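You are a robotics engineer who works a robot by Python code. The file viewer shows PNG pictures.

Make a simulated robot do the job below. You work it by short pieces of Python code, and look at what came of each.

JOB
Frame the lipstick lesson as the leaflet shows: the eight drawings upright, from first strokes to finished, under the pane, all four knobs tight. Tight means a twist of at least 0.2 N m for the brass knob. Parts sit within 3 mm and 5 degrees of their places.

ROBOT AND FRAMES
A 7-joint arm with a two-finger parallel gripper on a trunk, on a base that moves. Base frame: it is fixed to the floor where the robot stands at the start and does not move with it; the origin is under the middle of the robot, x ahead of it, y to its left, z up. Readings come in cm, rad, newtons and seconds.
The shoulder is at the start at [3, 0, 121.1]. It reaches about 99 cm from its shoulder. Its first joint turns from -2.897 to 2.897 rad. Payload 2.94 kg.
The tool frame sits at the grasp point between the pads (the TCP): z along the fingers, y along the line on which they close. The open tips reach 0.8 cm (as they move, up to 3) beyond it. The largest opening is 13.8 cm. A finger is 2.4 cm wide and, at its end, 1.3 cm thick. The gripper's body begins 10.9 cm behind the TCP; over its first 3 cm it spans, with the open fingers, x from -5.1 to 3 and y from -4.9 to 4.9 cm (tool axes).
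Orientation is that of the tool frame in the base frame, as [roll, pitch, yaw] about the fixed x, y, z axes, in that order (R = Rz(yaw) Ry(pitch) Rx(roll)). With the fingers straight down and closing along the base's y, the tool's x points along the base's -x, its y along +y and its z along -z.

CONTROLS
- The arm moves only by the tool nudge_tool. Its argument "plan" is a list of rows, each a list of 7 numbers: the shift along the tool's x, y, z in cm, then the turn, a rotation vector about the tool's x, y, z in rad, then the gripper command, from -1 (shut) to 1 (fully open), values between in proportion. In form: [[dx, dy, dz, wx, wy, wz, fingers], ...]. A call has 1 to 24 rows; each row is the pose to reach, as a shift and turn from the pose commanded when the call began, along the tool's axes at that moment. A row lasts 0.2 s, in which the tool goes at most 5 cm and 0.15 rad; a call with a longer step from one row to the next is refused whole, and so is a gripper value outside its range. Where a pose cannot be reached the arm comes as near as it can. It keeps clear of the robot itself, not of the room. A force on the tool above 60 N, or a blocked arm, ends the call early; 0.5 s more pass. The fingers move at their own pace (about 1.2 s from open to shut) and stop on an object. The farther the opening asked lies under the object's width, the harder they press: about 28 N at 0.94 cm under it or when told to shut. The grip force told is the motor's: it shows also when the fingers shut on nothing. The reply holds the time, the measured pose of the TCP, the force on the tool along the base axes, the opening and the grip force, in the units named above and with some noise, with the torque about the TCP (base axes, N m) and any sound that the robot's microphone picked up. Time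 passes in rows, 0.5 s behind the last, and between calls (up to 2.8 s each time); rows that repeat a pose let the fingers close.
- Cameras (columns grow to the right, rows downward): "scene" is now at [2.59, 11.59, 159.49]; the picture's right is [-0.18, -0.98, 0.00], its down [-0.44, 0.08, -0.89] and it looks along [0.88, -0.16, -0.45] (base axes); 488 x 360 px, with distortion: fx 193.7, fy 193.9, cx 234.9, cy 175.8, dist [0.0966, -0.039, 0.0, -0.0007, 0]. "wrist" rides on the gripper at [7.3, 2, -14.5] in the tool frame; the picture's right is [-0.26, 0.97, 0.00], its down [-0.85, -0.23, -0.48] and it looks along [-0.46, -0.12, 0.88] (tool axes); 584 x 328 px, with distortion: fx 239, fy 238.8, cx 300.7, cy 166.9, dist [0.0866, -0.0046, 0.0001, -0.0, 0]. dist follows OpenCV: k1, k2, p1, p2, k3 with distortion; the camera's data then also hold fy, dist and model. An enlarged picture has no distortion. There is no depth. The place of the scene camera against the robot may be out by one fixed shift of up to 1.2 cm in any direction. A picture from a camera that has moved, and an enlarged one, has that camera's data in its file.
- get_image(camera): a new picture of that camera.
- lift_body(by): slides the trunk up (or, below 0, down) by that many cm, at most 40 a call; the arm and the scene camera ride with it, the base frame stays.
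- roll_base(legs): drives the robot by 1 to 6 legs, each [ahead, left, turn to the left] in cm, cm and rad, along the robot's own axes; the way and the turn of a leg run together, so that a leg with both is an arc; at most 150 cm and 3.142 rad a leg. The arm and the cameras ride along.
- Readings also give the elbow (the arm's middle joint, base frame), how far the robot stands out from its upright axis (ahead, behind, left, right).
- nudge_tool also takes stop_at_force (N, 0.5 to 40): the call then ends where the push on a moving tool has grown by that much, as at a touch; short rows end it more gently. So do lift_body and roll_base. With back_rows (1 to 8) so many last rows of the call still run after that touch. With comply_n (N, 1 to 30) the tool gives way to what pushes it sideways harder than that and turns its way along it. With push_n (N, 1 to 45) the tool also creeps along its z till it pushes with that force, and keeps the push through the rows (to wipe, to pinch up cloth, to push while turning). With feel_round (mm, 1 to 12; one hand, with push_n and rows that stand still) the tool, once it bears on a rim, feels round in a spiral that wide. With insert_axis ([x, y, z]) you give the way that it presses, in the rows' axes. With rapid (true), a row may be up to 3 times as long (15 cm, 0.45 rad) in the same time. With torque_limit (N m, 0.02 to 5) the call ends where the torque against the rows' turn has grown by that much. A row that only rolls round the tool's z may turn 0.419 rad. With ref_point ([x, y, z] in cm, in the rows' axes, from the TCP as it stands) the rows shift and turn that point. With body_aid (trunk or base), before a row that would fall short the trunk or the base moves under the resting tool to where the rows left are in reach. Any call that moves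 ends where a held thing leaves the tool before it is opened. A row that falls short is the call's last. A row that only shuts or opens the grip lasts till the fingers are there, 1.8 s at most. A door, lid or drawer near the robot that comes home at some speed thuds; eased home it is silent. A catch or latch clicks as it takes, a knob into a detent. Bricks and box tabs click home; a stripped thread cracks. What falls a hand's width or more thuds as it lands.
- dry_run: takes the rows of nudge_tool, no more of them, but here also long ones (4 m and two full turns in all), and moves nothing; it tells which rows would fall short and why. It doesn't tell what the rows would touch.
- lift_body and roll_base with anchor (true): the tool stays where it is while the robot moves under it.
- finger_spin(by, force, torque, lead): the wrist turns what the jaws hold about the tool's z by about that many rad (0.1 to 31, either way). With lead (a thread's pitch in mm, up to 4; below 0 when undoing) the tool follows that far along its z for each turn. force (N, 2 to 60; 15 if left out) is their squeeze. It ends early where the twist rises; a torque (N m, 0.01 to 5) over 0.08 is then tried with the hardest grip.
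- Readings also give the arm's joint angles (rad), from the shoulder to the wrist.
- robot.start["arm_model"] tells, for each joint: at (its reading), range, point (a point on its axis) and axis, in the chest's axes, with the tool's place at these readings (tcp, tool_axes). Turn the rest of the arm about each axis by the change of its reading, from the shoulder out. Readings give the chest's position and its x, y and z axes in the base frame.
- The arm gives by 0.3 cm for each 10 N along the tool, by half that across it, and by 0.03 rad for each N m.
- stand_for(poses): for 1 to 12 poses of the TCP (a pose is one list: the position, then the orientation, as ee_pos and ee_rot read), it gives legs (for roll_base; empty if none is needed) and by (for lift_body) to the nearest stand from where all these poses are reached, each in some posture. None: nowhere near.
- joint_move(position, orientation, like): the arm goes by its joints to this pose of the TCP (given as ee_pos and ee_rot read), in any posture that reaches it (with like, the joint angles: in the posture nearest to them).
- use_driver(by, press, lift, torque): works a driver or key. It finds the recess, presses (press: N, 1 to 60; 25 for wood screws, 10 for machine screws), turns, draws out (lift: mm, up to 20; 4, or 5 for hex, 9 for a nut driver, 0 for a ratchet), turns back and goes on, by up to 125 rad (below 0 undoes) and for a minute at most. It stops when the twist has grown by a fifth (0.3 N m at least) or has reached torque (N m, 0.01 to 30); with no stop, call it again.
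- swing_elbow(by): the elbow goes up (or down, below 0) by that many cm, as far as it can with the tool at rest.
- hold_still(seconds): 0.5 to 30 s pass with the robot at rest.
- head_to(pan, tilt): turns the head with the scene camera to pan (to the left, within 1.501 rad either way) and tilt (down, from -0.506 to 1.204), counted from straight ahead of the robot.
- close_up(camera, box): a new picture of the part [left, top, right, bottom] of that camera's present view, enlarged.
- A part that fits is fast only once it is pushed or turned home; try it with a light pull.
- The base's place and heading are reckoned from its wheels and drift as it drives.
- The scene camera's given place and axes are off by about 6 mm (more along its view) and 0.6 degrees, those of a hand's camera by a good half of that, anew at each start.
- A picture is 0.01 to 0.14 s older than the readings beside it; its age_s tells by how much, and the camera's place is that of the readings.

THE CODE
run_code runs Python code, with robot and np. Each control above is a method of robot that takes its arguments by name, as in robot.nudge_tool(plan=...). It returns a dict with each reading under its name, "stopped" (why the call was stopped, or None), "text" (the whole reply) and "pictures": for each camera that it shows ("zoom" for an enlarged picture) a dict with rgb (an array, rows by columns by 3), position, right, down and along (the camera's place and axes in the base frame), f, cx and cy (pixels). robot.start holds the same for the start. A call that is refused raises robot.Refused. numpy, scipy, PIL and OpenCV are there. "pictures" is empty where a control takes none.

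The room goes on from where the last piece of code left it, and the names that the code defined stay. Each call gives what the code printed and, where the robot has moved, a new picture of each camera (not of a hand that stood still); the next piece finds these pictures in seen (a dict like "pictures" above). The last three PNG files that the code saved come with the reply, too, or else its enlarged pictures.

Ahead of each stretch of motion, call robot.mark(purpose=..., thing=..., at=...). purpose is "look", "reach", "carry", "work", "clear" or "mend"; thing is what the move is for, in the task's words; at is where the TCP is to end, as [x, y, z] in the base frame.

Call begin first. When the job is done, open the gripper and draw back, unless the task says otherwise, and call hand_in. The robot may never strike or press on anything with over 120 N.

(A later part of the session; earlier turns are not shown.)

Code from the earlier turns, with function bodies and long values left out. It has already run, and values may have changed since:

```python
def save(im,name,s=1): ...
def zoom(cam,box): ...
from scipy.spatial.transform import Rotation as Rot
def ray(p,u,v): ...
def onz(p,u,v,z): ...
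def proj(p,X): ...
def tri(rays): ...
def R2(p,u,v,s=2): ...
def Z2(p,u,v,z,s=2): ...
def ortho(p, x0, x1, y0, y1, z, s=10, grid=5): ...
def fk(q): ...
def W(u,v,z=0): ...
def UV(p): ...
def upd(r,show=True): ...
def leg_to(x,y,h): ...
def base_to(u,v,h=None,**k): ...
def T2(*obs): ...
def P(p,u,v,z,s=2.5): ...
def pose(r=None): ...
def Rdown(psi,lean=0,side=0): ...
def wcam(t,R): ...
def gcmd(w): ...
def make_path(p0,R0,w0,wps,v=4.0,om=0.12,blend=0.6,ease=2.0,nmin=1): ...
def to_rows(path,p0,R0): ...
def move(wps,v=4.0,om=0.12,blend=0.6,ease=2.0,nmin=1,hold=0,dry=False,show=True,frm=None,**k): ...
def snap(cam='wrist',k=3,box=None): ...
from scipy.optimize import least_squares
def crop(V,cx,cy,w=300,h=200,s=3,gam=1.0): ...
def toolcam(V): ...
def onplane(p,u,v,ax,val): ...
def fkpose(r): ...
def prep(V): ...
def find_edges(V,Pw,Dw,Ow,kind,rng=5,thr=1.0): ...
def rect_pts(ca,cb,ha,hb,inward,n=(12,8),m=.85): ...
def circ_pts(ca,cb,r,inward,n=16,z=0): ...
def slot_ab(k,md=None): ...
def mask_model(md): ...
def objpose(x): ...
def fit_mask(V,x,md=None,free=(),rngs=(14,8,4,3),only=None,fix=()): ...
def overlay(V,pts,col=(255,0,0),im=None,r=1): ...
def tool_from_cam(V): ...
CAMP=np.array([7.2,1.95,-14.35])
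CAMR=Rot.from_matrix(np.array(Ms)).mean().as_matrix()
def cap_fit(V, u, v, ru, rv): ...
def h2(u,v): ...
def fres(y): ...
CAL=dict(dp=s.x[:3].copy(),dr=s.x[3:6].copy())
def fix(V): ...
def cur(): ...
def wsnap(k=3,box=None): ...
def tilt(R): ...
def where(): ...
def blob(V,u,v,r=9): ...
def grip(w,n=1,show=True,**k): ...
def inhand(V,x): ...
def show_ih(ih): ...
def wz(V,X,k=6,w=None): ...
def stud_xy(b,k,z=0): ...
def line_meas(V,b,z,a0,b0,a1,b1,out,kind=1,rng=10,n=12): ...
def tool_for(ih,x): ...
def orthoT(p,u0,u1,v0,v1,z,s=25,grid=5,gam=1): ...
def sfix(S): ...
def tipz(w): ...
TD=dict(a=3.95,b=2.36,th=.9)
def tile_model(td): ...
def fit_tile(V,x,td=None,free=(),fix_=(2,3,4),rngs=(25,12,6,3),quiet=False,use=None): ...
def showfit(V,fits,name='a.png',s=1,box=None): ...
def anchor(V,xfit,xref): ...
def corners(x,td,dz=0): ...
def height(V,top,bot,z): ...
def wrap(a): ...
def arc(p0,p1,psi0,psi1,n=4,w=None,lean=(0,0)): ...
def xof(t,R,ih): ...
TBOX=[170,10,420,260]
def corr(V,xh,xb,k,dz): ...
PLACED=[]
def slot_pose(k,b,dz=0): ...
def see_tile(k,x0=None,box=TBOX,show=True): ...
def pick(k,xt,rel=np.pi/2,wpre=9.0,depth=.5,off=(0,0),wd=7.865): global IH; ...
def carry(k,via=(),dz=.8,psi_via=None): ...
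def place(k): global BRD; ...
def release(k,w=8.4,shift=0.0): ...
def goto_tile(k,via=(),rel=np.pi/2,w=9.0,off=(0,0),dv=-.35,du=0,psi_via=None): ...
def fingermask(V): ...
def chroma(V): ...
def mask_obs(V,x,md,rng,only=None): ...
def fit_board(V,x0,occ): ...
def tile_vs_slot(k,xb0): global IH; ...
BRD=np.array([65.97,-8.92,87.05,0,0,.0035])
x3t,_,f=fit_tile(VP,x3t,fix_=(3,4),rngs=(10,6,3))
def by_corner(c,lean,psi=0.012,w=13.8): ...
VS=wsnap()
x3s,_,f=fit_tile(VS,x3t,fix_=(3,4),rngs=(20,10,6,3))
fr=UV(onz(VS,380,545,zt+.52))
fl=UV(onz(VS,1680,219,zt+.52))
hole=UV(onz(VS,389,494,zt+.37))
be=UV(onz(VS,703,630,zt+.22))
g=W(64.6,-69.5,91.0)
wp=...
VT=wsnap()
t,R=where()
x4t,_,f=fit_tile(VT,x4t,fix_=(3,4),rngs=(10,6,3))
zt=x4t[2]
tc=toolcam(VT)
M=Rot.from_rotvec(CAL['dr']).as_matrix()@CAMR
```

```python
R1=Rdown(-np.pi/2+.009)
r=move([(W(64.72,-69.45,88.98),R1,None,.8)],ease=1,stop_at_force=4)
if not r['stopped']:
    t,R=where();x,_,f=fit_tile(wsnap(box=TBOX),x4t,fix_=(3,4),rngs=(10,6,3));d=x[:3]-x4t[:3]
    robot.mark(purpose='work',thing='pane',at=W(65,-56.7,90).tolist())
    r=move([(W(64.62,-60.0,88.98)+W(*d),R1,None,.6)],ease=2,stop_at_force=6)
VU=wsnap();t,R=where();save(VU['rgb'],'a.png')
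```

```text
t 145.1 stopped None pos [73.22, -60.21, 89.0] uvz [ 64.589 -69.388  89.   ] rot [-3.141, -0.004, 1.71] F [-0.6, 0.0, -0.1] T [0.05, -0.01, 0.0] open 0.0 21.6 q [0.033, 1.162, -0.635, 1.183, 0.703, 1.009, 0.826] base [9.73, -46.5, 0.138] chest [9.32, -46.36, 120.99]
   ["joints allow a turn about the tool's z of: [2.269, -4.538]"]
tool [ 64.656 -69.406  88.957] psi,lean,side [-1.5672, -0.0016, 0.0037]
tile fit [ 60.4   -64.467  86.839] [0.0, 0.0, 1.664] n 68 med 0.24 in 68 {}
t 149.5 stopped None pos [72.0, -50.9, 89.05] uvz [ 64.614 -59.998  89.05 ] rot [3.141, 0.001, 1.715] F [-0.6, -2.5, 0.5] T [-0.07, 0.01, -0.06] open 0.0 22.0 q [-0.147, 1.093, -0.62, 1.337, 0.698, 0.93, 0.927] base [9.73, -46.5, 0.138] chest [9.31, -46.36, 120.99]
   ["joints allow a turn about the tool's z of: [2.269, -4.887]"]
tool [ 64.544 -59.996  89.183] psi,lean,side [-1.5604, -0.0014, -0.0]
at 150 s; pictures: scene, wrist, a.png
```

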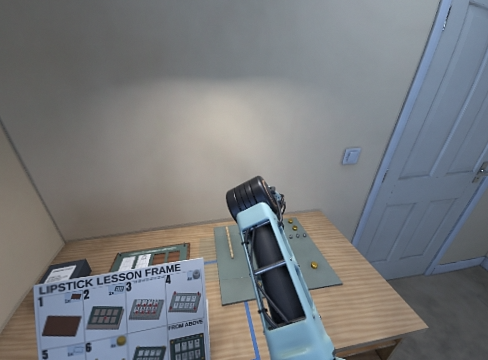

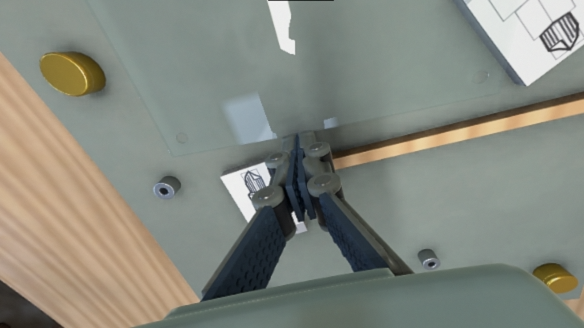

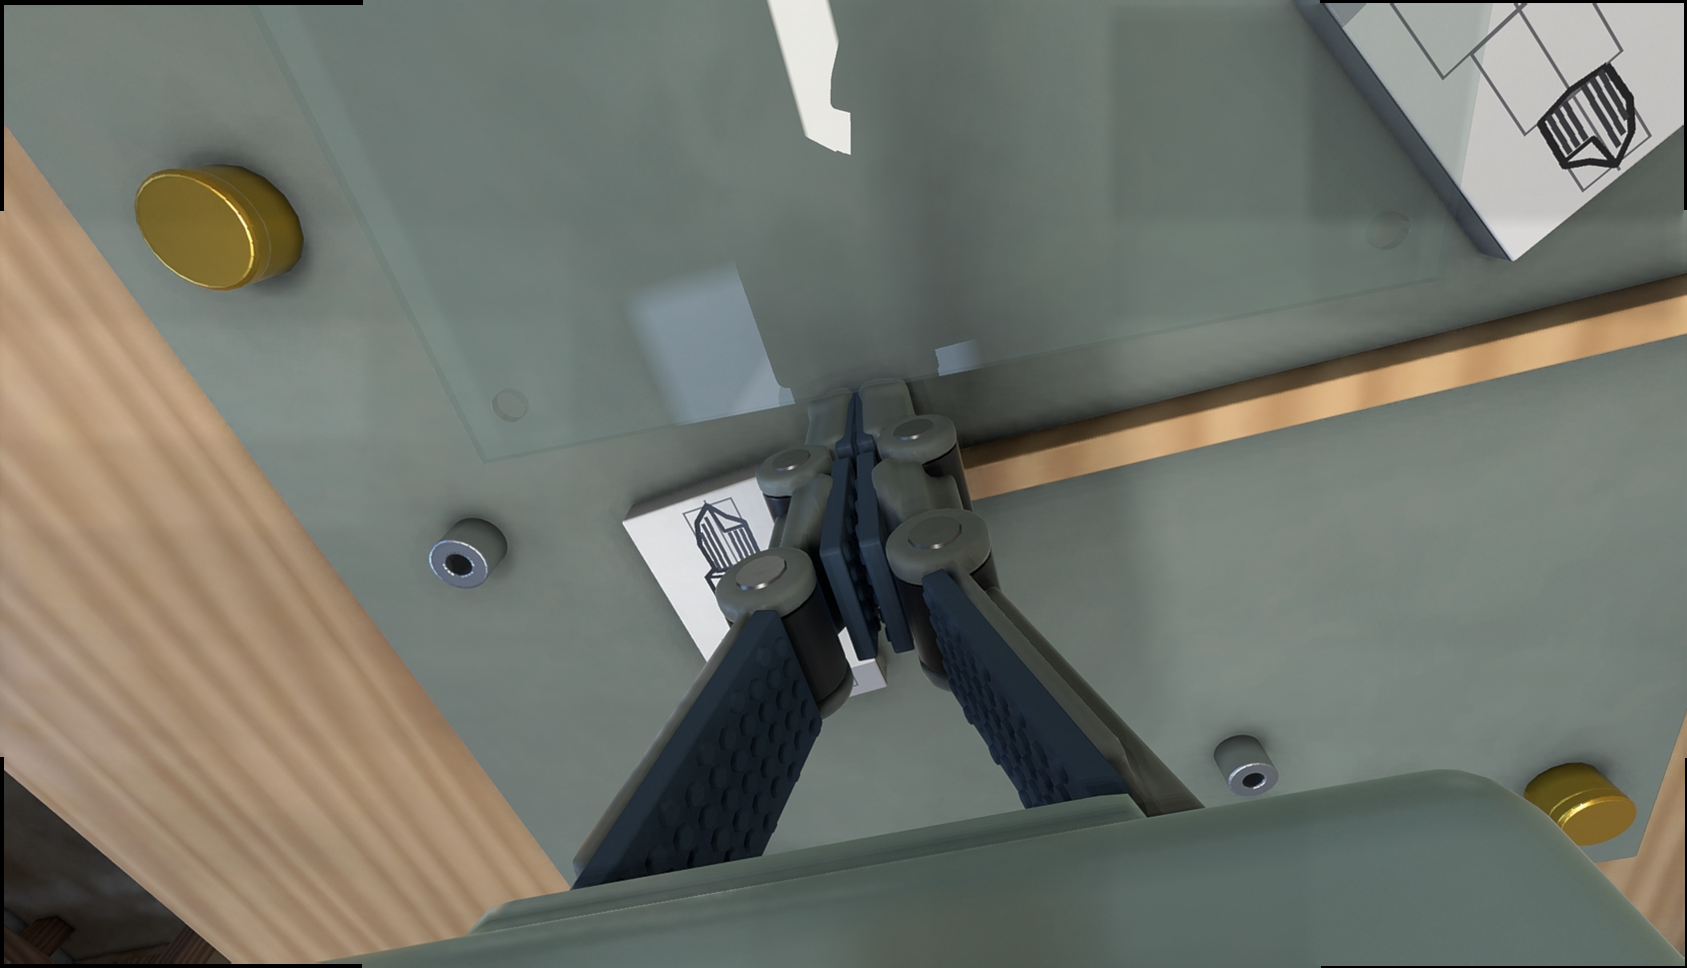

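```python
x3u,_,f=fit_tile(VU,x3t,fix_=(3,4),rngs=(20,10,6,3))
print(UV(onz(VU,623,522,x3u[2])),'spacer',UV(onz(VU,458,565,x3u[2]+.25)),'knob',UV(onz(VU,195,228,x3u[2]+.6)))
for dz in (.2,.37,.5):
    a,b=UV(onz(VU,510,405,x3u[2]+dz)),UV(onz(VU,1387,230,x3u[2]+dz));print(a,b,np.linalg.norm(a-b),'yaw',np.arctan2(*(b-a)[1::-1]))
```

```text
numpy/_core/fromnumeric.py:3860: RuntimeWarning: Mean of empty slice.
  return _methods._mean(a, axis=axis, dtype=dtype,
numpy/_core/_methods.py:144: RuntimeWarning: invalid value encountered in scalar divide
  ret = ret.dtype.type(ret / rcount)
tile fit [ 68.524 -58.305 101.418] [0.0, 0.0, -4.1053] n 0 med nan in 0 {}
[ 65.226 -53.901 101.418] spacer [ 64.756 -53.797 101.668] knob [ 64.938 -52.683 102.018]
[ 65.167 -53.335 101.618] [ 67.711 -53.48  101.618] 2.547642886985747 yaw -0.05683465901505901
[ 65.27  -53.293 101.788] [ 67.606 -53.426 101.788] 2.3401144260279594 yaw -0.05683465901505921
[ 65.349 -53.261 101.918] [ 67.527 -53.385 101.918] 2.181416191177878 yaw -0.05683465901506191
at 150 s; pictures: none, as the robot has not moved
```

```python
for zt in (86.85,87.0):
    print(zt,'t4 corner',UV(onz(VU,623,522,zt)),'t3 corner',UV(onz(VU,1514,260,zt)),'spacer',UV(onz(VU,458,565,zt+.25)),'knob',UV(onz(VU,195,228,zt+.6)))
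    a,b=UV(onz(VU,510,405,zt+.37)),UV(onz(VU,1387,230,zt+.37));print(a,b,np.linalg.norm(a-b),'yaw',np.arctan2(*(b-a)[1::-1]))
```

```text
86.85 t4 corner [ 57.546 -60.79   86.85 ] t3 corner [ 79.535 -59.545  86.85 ] spacer [ 52.769 -60.792  87.1  ] knob [ 52.033 -51.513  87.45 ]
[ 56.44  -56.896  87.22 ] [ 76.532 -58.039  87.22 ] 20.1244967892998 yaw -0.056834659015059845
87.0 t4 corner [ 57.625 -60.719  87.   ] t3 corner [ 79.418 -59.485  87.   ] spacer [ 52.892 -60.72   87.25 ] knob [ 52.166 -51.525  87.6  ]
[ 56.53  -56.859  87.37 ] [ 76.44  -57.991  87.37 ] 19.94138344139584 yaw -0.056834659015060095
at 150 s; pictures: none, as the robot has not moved
```

```python
t,R=cur()
r=move([(t+W(0,.7,.1),None,None,.5),(t+W(0,1.3,1.0),None,None,.5),(t+W(.8,.6,1.3),None,None,.6),(t+W(7.2,.2,1.3),None,None,1.5)],ease=1.5,blend=.4,stop_at_force=7)
VV=wsnap();t,R=where();save(VV['rgb'],'a.png')
```

```text
t 153.9 stopped None pos [79.06, -49.67, 90.47] uvz [ 71.775 -59.715  90.47 ] rot [-3.141, 0.001, 1.715] F [0.2, -0.3, -0.6] T [-0.01, -0.02, 0.01] open 0.0 21.8 q [-0.063, 1.257, -0.627, 0.899, 0.658, 1.148, 1.098] base [9.73, -46.5, 0.138] chest [9.31, -46.36, 120.99]
   ["joints allow a turn about the tool's z of: [1.92, -4.538]"]
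tool [ 71.849 -59.599  90.261] psi,lean,side [-1.5598, -0.0016, 0.0016]
at 154 s; pictures: scene, wrist, a.png
```

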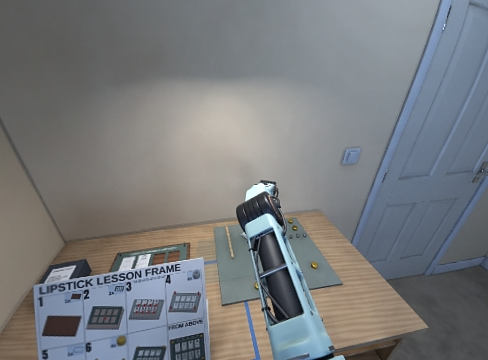

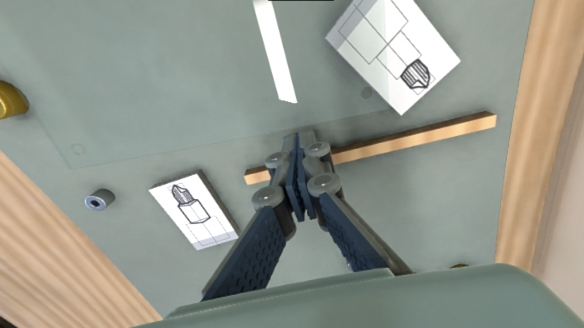

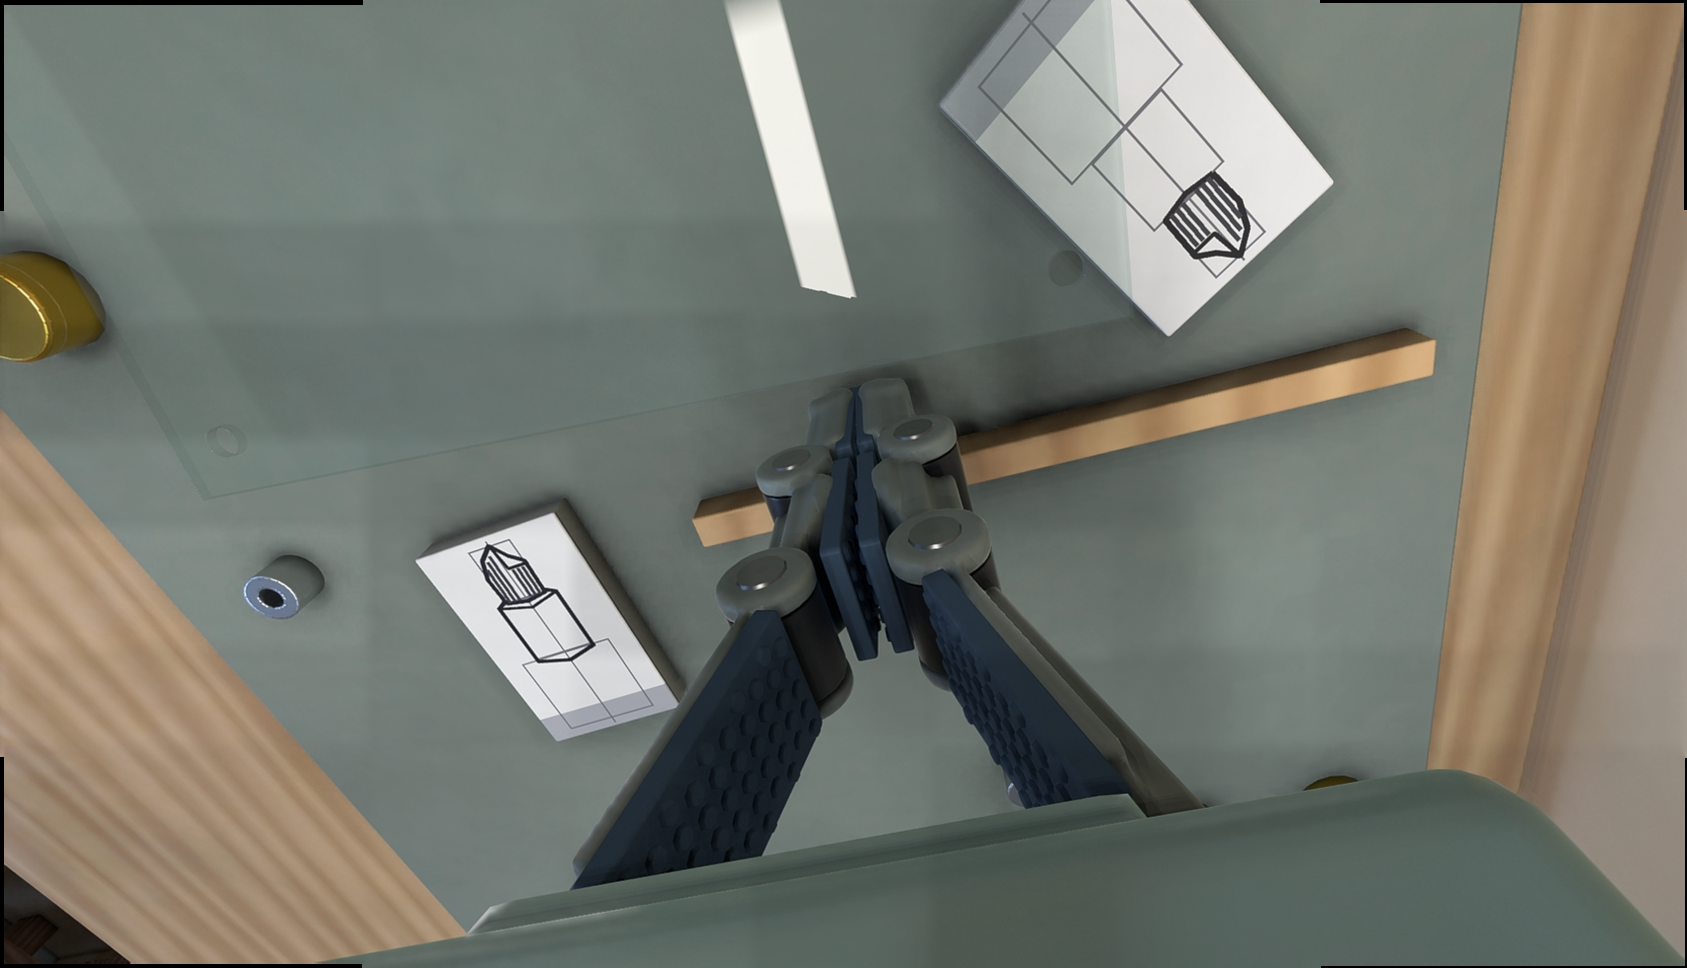

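```python
PH=dict(Ha=11.3,Hb=14.76,ha=10.04,hb=13.5,th=.3)
def fit_pane(obs,x0,prior=(5,5,5,.1,.05,.2),quiet=False):
    """obs: (V,'pt',(a,b,z),uv) or (V,'line',(p0,p1),uv); pane frame at mid thickness"""
    x0=np.array(x0,float)
    def res(x):
        p,R=objpose(x);o=[]
        for V,kd,m,uv in obs:
            if kd=='pt': o+=list(proj(V,p+R@np.array(m,float))[0]-uv)
            else:
                A,B=[p+R@np.array(q,float) for q in m];oo,d=ray(V,*uv);nrm=np.cross(A-oo,B-oo);o.append(V['f']*d@nrm/np.linalg.norm(nrm))
        return np.r_[o,(x-x0)/np.array(prior)]
    s=least_squares(res,x0)
    if not quiet:
        print('pane',s.x.round(4).tolist(),'res',s.fun[:-6].round(1),'sd',np.sqrt(np.diag(np.linalg.inv(s.jac.T@s.jac))).round(3))
        print(UV(pane_corners(s.x)))
    return s.x
def pane_corners(x,dz=-.15):
    p,R=objpose(x);return np.array([p+R@np.array([sa*PH['Ha'],sb*PH['Hb'],dz]) for sa,sb in ((1,1),(1,-1),(-1,-1),(-1,1))])
Ha,Hb,ha,hb=PH['Ha'],PH['Hb'],PH['ha'],PH['hb']
x3v,_,f=fit_tile(VV,x3t,fix_=(3,4),rngs=(20,10,6,3));x4v,_,f=fit_tile(VV,x4t,fix_=(3,4),rngs=(20,10,6,3))
obs=[(VV,'pt',(-ha,-hb,0),(226,440)),(VV,'pt',(ha,-hb,0),(1066,268)),(VV,'pt',(-Ha,-Hb,0),(207,498)),(VV,'pt',(Ha,-Hb,0),(1133,316)),
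 (VV,'line',((-Ha,-Hb,0),(-Ha,Hb,0)),(8,160)),(VV,'line',((Ha,-Hb,0),(Ha,Hb,0)),(1111,20))]
xp=fit_pane(obs,[67.3,-42.7,87.2,-.1,0,-.07])
```

```text
tile fit [ 79.323 -54.799  86.863] [0.0, 0.0, -0.9651] n 61 med 0.1 in 61 {}
tile fit [ 60.528 -64.241  86.838] [0.0, 0.0, 1.6662] n 76 med 0.23 in 76 {}
pane [67.6026, -42.5853, 87.4715, -0.1054, -0.0183, -0.049] res [-0.7  1.   0.5 -0.1  0.5 -0.7 -0.7 -0.1 -0.4 -0.3] sd [0.074 0.028 0.105 0.006 0.011 0.003]
[[ 79.636 -28.496  85.976]
 [ 78.142 -57.814  89.082]
 [ 55.573 -56.707  88.669]
 [ 57.067 -27.389  85.563]]
at 154 s; pictures: none, as the robot has not moved
```

```python
t,R=cur()
r=move([(t+W(-.1,2.85,-.3),None,None,.5)],ease=1.5,stop_at_force=7)
VW=wsnap();t,R=where();save(VW['rgb'],'a.png')
x3w,_,f=fit_tile(VW,x3v,fix_=(3,4),rngs=(20,10,6,3))
```

```text
t 155.8 stopped None pos [78.65, -46.72, 90.1] uvz [ 71.76  -56.737  90.1  ] rot [3.139, 0.001, 1.715] F [0.7, -1.5, 0.3] T [0.01, -0.02, -0.02] open 0.0 22.0 q [-0.117, 1.239, -0.621, 0.946, 0.658, 1.121, 1.127] base [9.73, -46.5, 0.138] chest [9.31, -46.37, 120.99]
   ["joints allow a turn about the tool's z of: [1.92, -4.538]"]
tool [ 71.824 -56.692  90.05 ] psi,lean,side [-1.5597, 0.0004, 0.0013]
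tile fit [ 79.339 -54.742  86.859] [0.0, 0.0, -0.965] n 76 med 0.16 in 76 {}
at 156 s; pictures: scene, wrist, a.png
```

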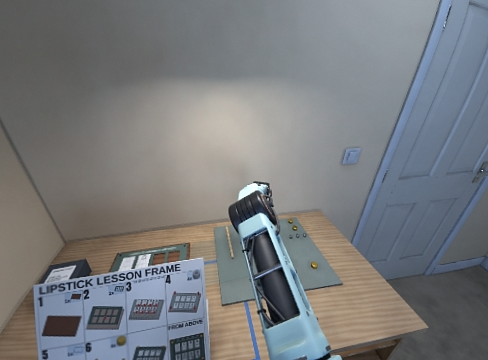

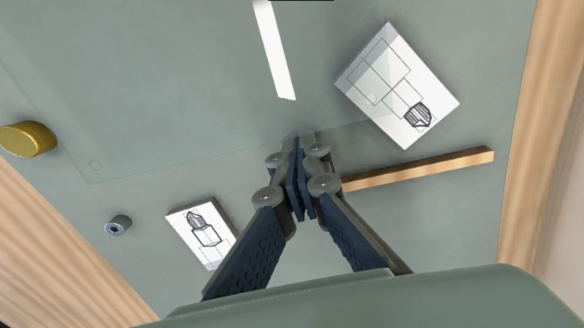

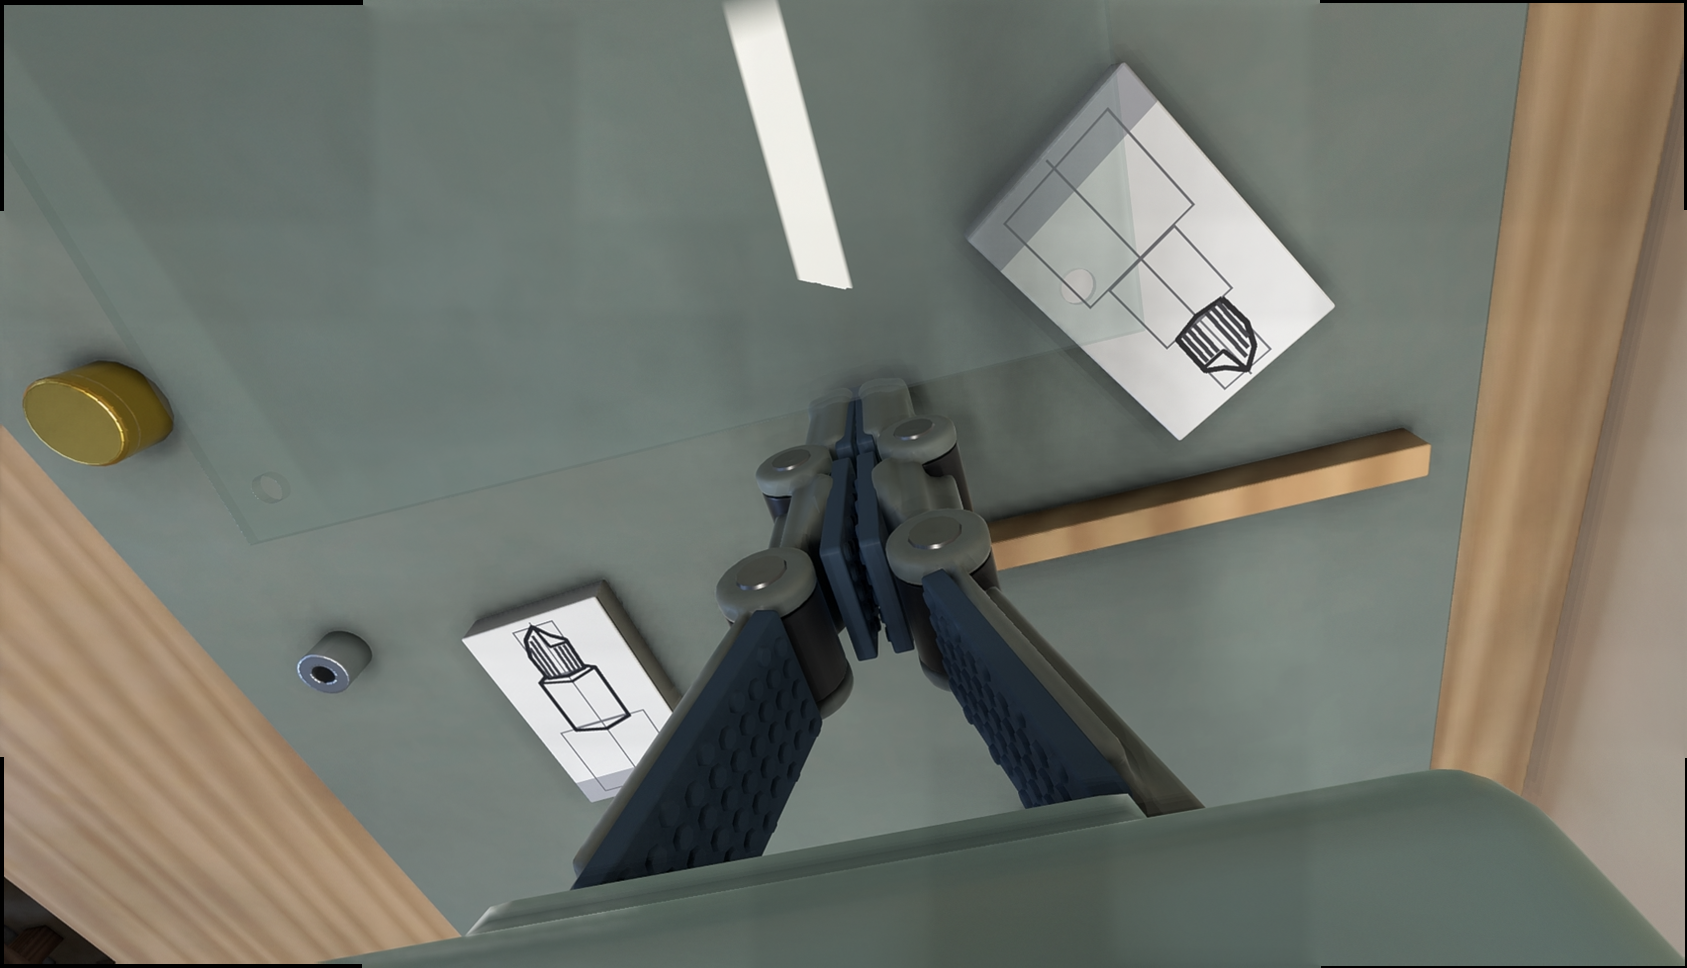

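```python
obs=[(VW,'pt',(-ha,-hb,0),(271,488)),(VW,'pt',(ha,-hb,0),(1078,286)),(VW,'pt',(-Ha,-Hb,0),(254,544)),(VW,'pt',(Ha,-Hb,0),(1144,331)),
 (VW,'line',((-Ha,-Hb,0),(-Ha,Hb,0)),(8,157)),(VW,'line',((Ha,-Hb,0),(Ha,Hb,0)),(1109,20))]
xp=fit_pane(obs,[67.0,-40.7,87.0,-.1,0,-.02],prior=(5,5,5,.01,.005,.2))
def grasp3(x,lean=.27,a=2.45,depth=.5):
    p,Rt=objpose(x);R=Rot.from_rotvec([0,0,x[5]]).as_matrix()@Rdown(0,lean=lean)
    corner=p+Rt[:,0]*(a-1.2*np.cos(lean))-[0,0,depth]
    return corner-R@np.array([1.2,0,tipz(4.7)]),R
g,Rg=grasp3(x3w);print(UV(g))
for sy in (1,-1):
    for dz in (0,2.3,4):
        print(sy,dz,[UV(g+Rg@np.array([sx*1.2,sy*y,tipz(5.6)-dz])).round(1).tolist() for sx in (1,-1) for y in (2.8,4.1)])
t,R=cur()
wp=[(t+W(0,-.7,.2),None,None,.7),(t+W(1,-1.2,3),None,2,2),(g-Rg[:,2]*5.5,Rg,5.6),(g-Rg[:,2]*3.2,Rg,5.6,1.5)]
d=move(wp+[(g,None,None)],dry=True)
```

```text
pane [67.2484, -40.64, 87.1459, -0.0994, -0.0012, -0.0069] res [-0.7  0.8  0.3  1.1  0.4 -0.6 -0.5 -1.2 -0.4 -0.4] sd [0.039 0.016 0.068 0.005 0.005 0.002]
[[ 78.651 -26.046  85.545]
 [ 78.445 -55.42   88.475]
 [ 55.846 -55.264  88.448]
 [ 56.052 -25.89   85.518]]
[ 80.305 -56.137  89.398]
1 0 [[82.4, -54.2, 86.4], [83.4, -53.5, 86.4], [83.7, -56.1, 87.1], [84.8, -55.4, 87.1]]
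1 2.3 [[82.0, -53.7, 88.6], [83.1, -53.0, 88.6], [83.3, -55.6, 89.3], [84.4, -54.9, 89.3]]
1 4 [[81.8, -53.3, 90.3], [82.8, -52.6, 90.3], [83.1, -55.2, 90.9], [84.1, -54.5, 90.9]]
-1 0 [[77.8, -57.4, 86.4], [76.7, -58.1, 86.4], [79.1, -59.3, 87.1], [78.0, -60.0, 87.1]]
-1 2.3 [[77.4, -56.9, 88.6], [76.3, -57.6, 88.6], [78.7, -58.8, 89.3], [77.7, -59.5, 89.3]]
-1 4 [[77.2, -56.5, 90.3], [76.1, -57.2, 90.3], [78.5, -58.4, 90.9], [77.4, -59.2, 90.9]]
13 rows; every row is in reach
at 156 s; pictures: scene, wrist
```

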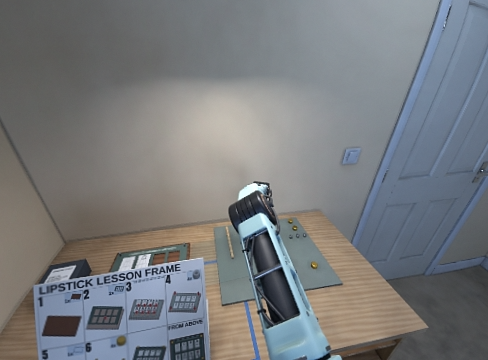

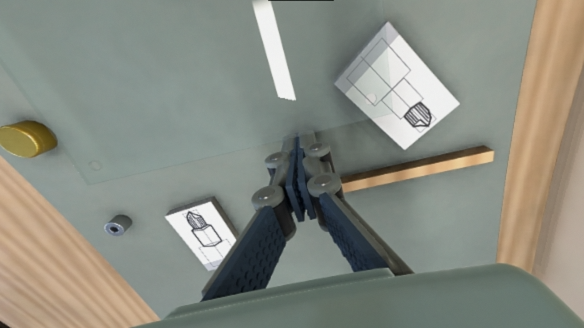

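```python
g,Rg=grasp3(x3w,a=2.25)
robot.mark(purpose='reach',thing='drawing 3',at=g.tolist())
wp=[(t+W(0,-.7,.2),None,None,.7),(t+W(1.5,-1.2,3.2),Rdown(-1.45),2,2),(g-Rg[:,2]*5.0,Rg,5.7),(g-Rg[:,2]*2.6,Rg,5.7,1.5)]
r=move(wp,v=3,om=.12)
V,x3x,n=see_tile(3,x3w,box=[130,0,440,260]);print(inhand(V,x3x)[0]);where()
```

```text
t 158.9 stopped None pos [86.15, -44.46, 91.86] uvz [ 79.493 -55.492  91.86 ] rot [-3.142, 0.269, 2.306] F [0.2, -0.2, 0.5] T [0.02, 0.01, 0.0] open 5.72 0.1 q [-0.157, 1.351, -0.646, 0.654, 0.459, 1.072, 0.813] base [9.73, -46.5, 0.138] chest [9.31, -46.36, 120.99]
   ["joints allow a turn about the tool's z of: [2.269, -4.014]"]
tile fit [ 79.353 -54.876  86.855] [0.0, 0.0, -0.9648] n 76 med 0.16 in 75 {}
[2.04  0.096 4.641]
tool [ 79.697 -55.53   91.872] psi,lean,side [-0.9855, 0.1532, -0.2244]
at 159 s; pictures: scene, wrist, a.png
```

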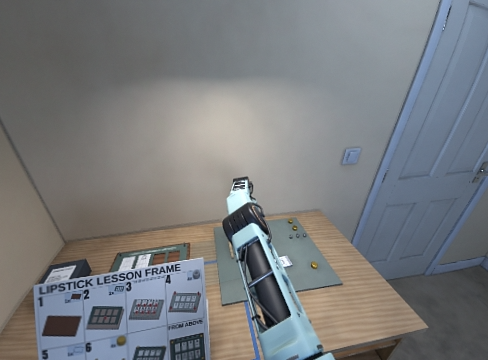

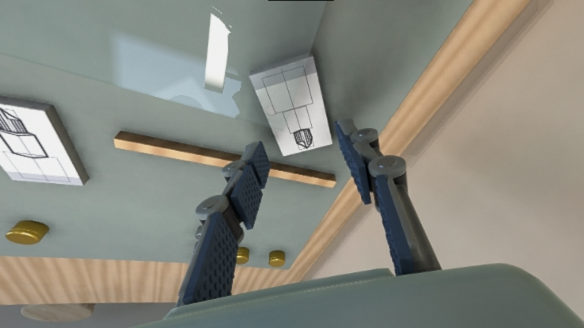

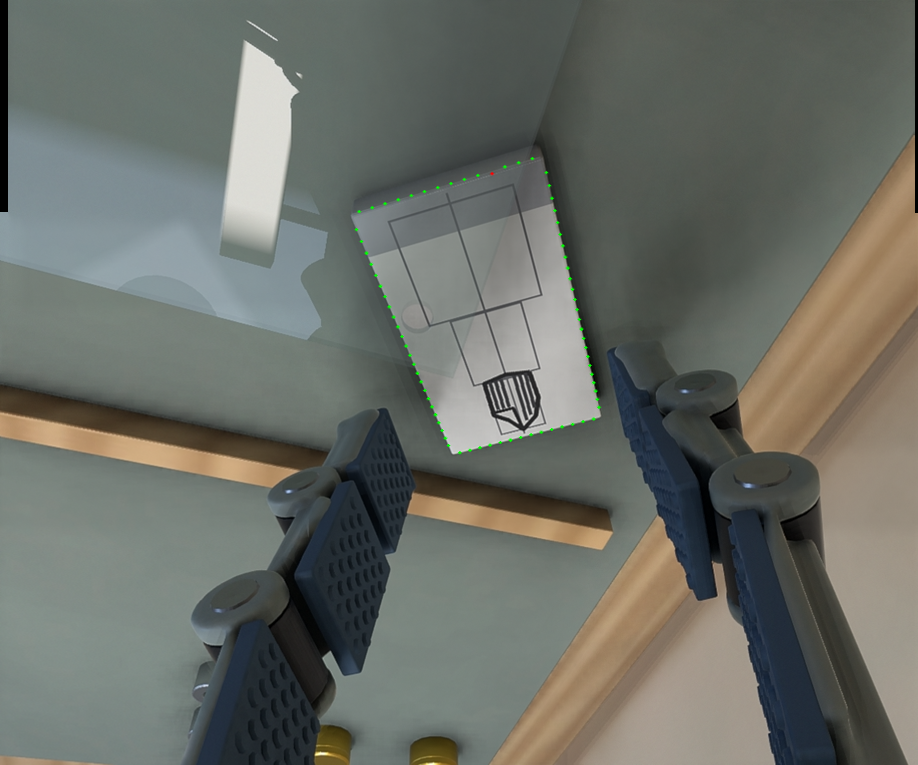

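```python
g,Rg=grasp3(x3x,a=2.25,depth=.55)
r=move([(g,Rg,None,.8)],ease=1,stop_at_force=4)
V,x3y,n=see_tile(3,x3x,box=[130,0,440,260]);t,R=V['tool'];ih=inhand(V,x3y);print(ih[0],'corner depth',x3y[2]-(t+R@[1.2,0,tipz(4.7)])[2])
if not r['stopped'] and abs(ih[0][1])<.4 and n>45:
    r=grip(3.9)
    V,x3y,n=see_tile(3,x3y,box=[130,0,440,260]);IH=inhand(V,x3y);t,R=V['tool'];print(IH[0],'corner depth',x3y[2]-(t+R@[1.2,0,tipz(4.7)])[2])
```

```text
t 160.7 stopped None pos [86.99, -44.87, 89.52] uvz [ 80.272 -56.009  89.52 ] rot [3.141, 0.268, 2.315] F [0.7, 0.1, 0.2] T [0.02, 0.04, 0.01] open 5.72 0.0 q [-0.117, 1.424, -0.637, 0.557, 0.457, 1.079, 0.824] base [9.73, -46.5, 0.138] chest [9.31, -46.36, 120.99]
   ["joints allow a turn about the tool's z of: [2.269, -4.014]"]
tile fit [ 79.282 -54.699  86.905] [0.0, 0.0, -0.9647] n 74 med 0.1 in 74 {}
[2.228 0.019 2.079] corner depth 0.4413612206296591
t 161.7 stopped None pos [86.98, -44.82, 89.49] uvz [ 80.268 -55.958  89.49 ] rot [3.137, 0.275, 2.313] F [0.0, -0.4, -0.3] T [0.04, -0.02, -0.01] open 4.77 22.2 q [-0.127, 1.412, -0.637, 0.59, 0.459, 1.054, 0.82] base [9.73, -46.5, 0.138] chest [9.31, -46.36, 120.99]
   ['mean force: [0.15, -0.21, 0.09]', "joints allow a turn about the tool's z of: [2.269, -4.014]"]
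tile fit [ 79.392 -54.78   86.914] [0.0, 0.0, -0.9646] n 74 med 0.1 in 69 {}
[2.199 0.033 2.046] corner depth 0.4738332745038605
at 162 s; pictures: scene, wrist, a.png
```

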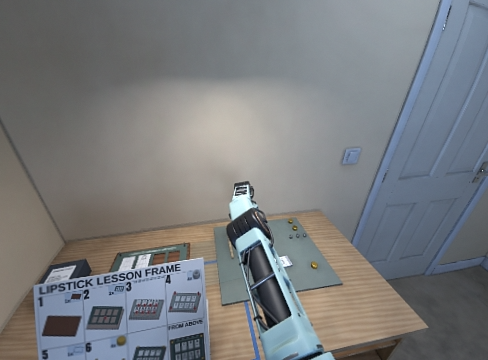

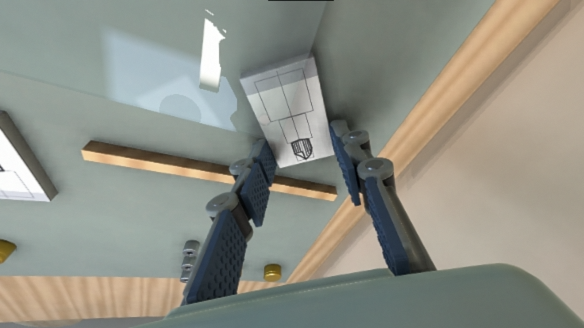

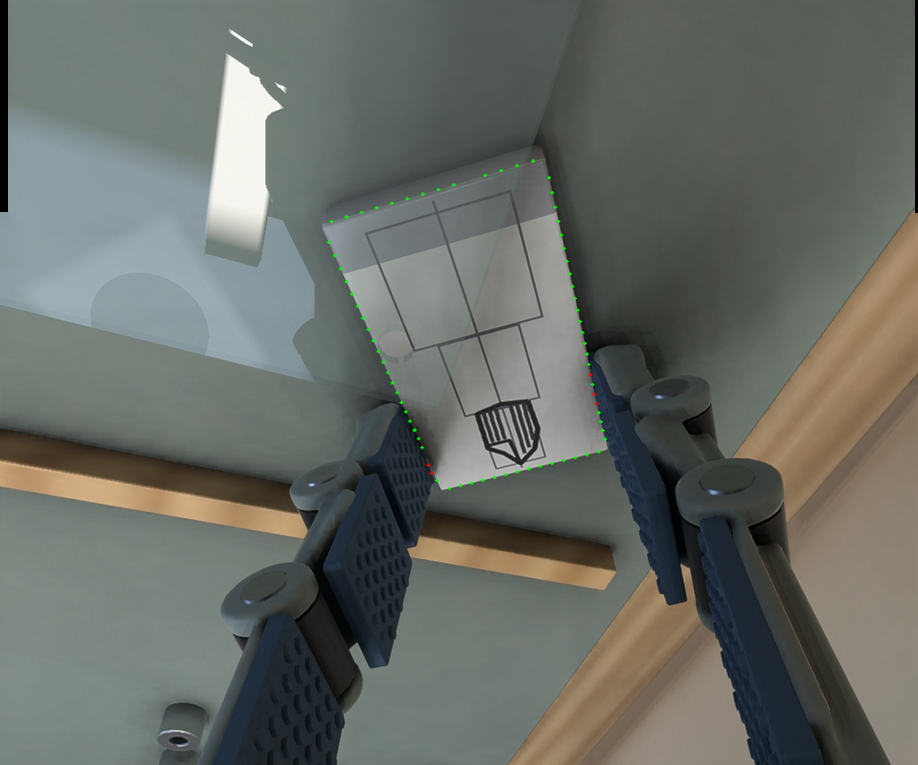

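```python
def tile_at(Gu,Gv,dz,yaw,a=2.25):
    return np.array([Gu-a*np.cos(yaw),Gv-a*np.sin(yaw),x3y[2]+dz,0,0,yaw])
G0=x3y[:2]+2.25*np.array([np.cos(x3y[5]),np.sin(x3y[5])]);print(G0)
seq=[(G0[0],G0[1],.55,x3y[5],.6),(G0[0]+.45,G0[1]-.45,.9,-.55,1),(G0[0]+.85,G0[1]-1.2,1.1,-.2,1),(G0[0]+.9,G0[1]-1.55,1.25,0,1),(G0[0]+.7,G0[1]-2.3,2.3,.003,1),(G0[0]-.5,G0[1]-2.0,4.8,.003,2)]
wp=[(*tool_for(IH,tile_at(*q[:4])),None,q[4]) for q in seq]
d=move(wp,om=.11,dry=True)
if 'every row' in d['text']:
    robot.mark(purpose='carry',thing='drawing 3',at=tool_for(IH,slot_pose(3,BRD))[0].tolist())
    r=move(wp,om=.11,blend=.4,stop_at_force=5)
    V=wsnap();t,R=where();xh,_,f=fit_tile(V,xof(t,R,IH),fix_=(),rngs=(20,10,6,3));print(inhand(V,xh)[0]);showfit(V,[f])
```

```text
[ 80.674 -56.629]
15 rows; every row is in reach
t 166.0 stopped None pos [86.47, -47.57, 94.1] uvz [ 79.398 -58.617  94.1  ] rot [3.136, 0.272, -3.001] F [-0.6, -0.1, -0.4] T [0.0, 0.0, -0.01] open 4.77 22.6 q [0.035, 1.161, -0.342, 0.895, 0.468, 0.88, -0.4] base [9.73, -46.5, 0.138] chest [9.45, -46.34, 120.9]
   ["joints allow a turn about the tool's z of: [3.665, -2.967]"]
tool [ 79.489 -58.817  94.04 ] psi,lean,side [0.0089, 0.2717, 0.0076]
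tile fit [ 77.669 -58.787  91.548] [0.0004, -0.0482, 0.0054] n 76 med 0.13 in 58 {}
[2.422 0.033 1.912]
at 166 s; pictures: scene, wrist, a.png
```

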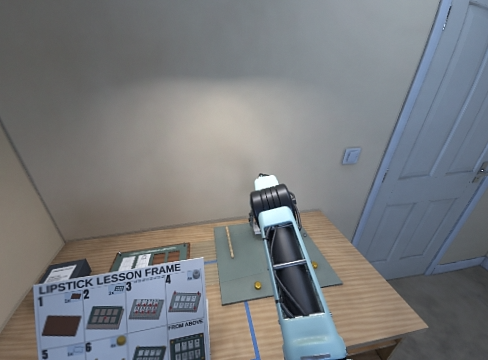

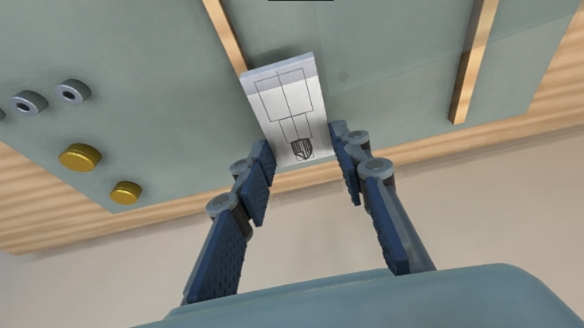

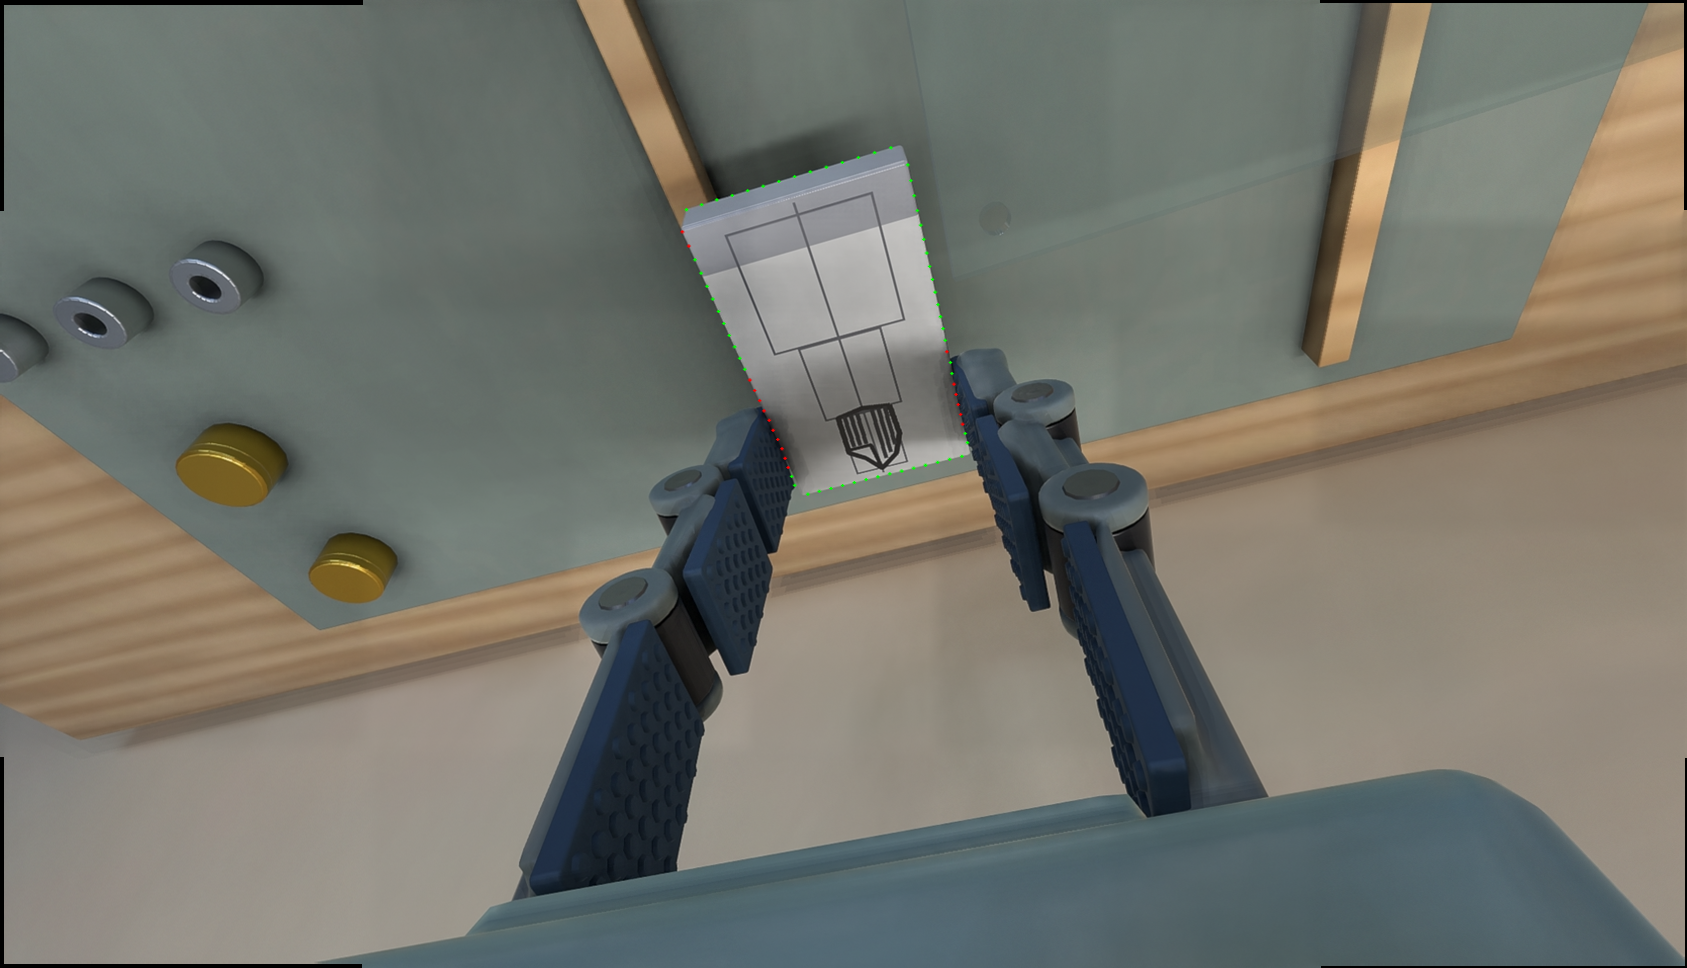

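```python
TUSE=lambda Pm:Pm[:,0]>-3.9
def tile_vs_slot(k,xb0):
    global IH
    V=wsnap();t,R=V['tool']
    xh,_,f=fit_tile(V,xof(t,R,IH),fix_=(3,4),rngs=(5,3),quiet=True,use=TUSE);IH=inhand(V,xh)
    xb,_,fb=fit_board(V,xb0,set(PLACED)|{k})
    off=xh-slot_pose(k,xb);off[5]=wrap(off[5]);print('offset',off.round(4).tolist(),'tile in',(abs(f[1])<1).sum(),'ih',IH[0])
    showfit(V,[f,fb],s=.7)
    assert max(abs(xb[3]),abs(xb[4]))<.012,'bad board fit'
    return V,xh,xb,off
xh,_,f=fit_tile(V,xof(t,R,IH),fix_=(3,4),rngs=(5,3),use=TUSE);print(inhand(V,xh)[0]);IH=inhand(V,xh)
p1,R1=tool_for(IH,slot_pose(3,BRD,1.0));print(UV(p1))
wp=[(t+W(-1.5,3,1),None,None),(p1+W(0,-2,3.8),R1,None),(p1+[0,0,1.5],R1,None,2.5),(p1,R1,None,1.2)]
d=move(wp,v=4.4,dry=True)
if 'every row' in d['text']:
    r=move(wp,v=4.4)
    V,xh,xb,off=tile_vs_slot(3,BRD)
```

```text
tile fit [ 77.933 -58.79   91.458] [0.0001, 0.0048, 0.0038] n 62 med 0.15 in 56 {}
[2.191 0.027 2.069]
[ 71.457 -11.987  91.219]
15 rows; every row is in reach
t 169.4 stopped None pos [72.14, -2.23, 91.34] uvz [ 71.207 -11.777  91.34 ] rot [3.132, 0.281, -3.003] F [0.0, -0.1, 0.1] T [-0.01, -0.01, 0.02] open 4.77 22.4 q [-0.738, 1.253, -0.494, 0.843, 0.414, 0.874, 0.391] base [9.73, -46.5, 0.138] chest [9.37, -46.42, 121.1]
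   ["joints allow a turn about the tool's z of: [2.793, -3.84]"]
mask fit [65.902 -8.784 86.885] [-0.0004, 0.0001, 0.0059] n 102 med 0.13 {}
offset [-0.1498, 0.1617, 1.2376, 0.0037, -0.0045, -0.0028] tile in 53 ih [2.214 0.033 2.027]
at 169 s; pictures: scene, wrist, a.png
```

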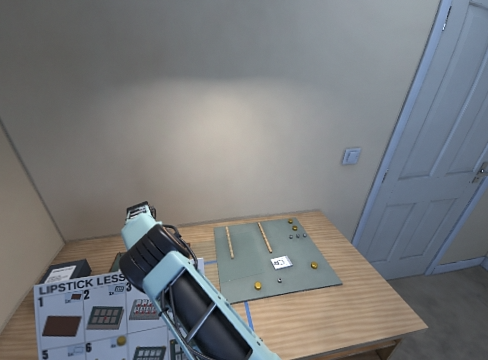

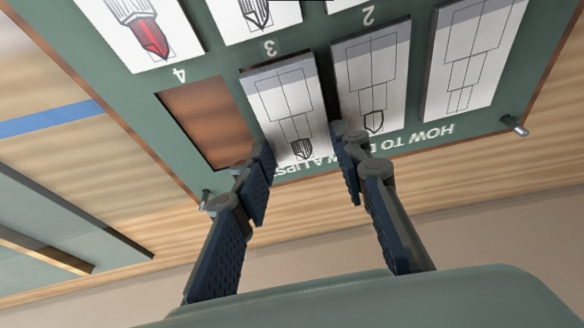

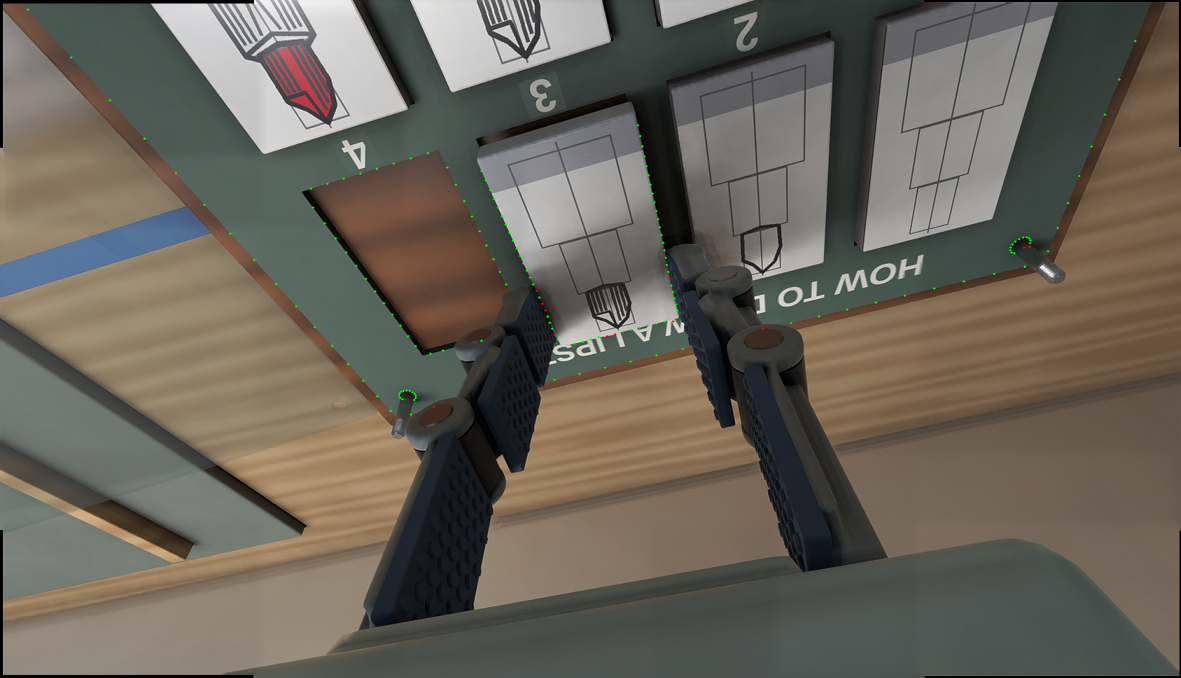

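```python
p,R=corr(V,xh,xb,3,.7)
r=move([(p+W(0,-.02,0),R,None,.3)],ease=1,show=False,stop_at_force=4)
V,xh,xb,off=tile_vs_slot(3,xb)
```

```text
mask fit [65.912 -8.949 86.913] [-0.0023, 0.0018, 0.003] n 100 med 0.12 {}
offset [0.0681, -0.0194, 0.7247, 0.0019, -0.0029, -0.0027] tile in 58 ih [2.211 0.031 2.031]
at 171 s; pictures: scene, wrist, a.png
```

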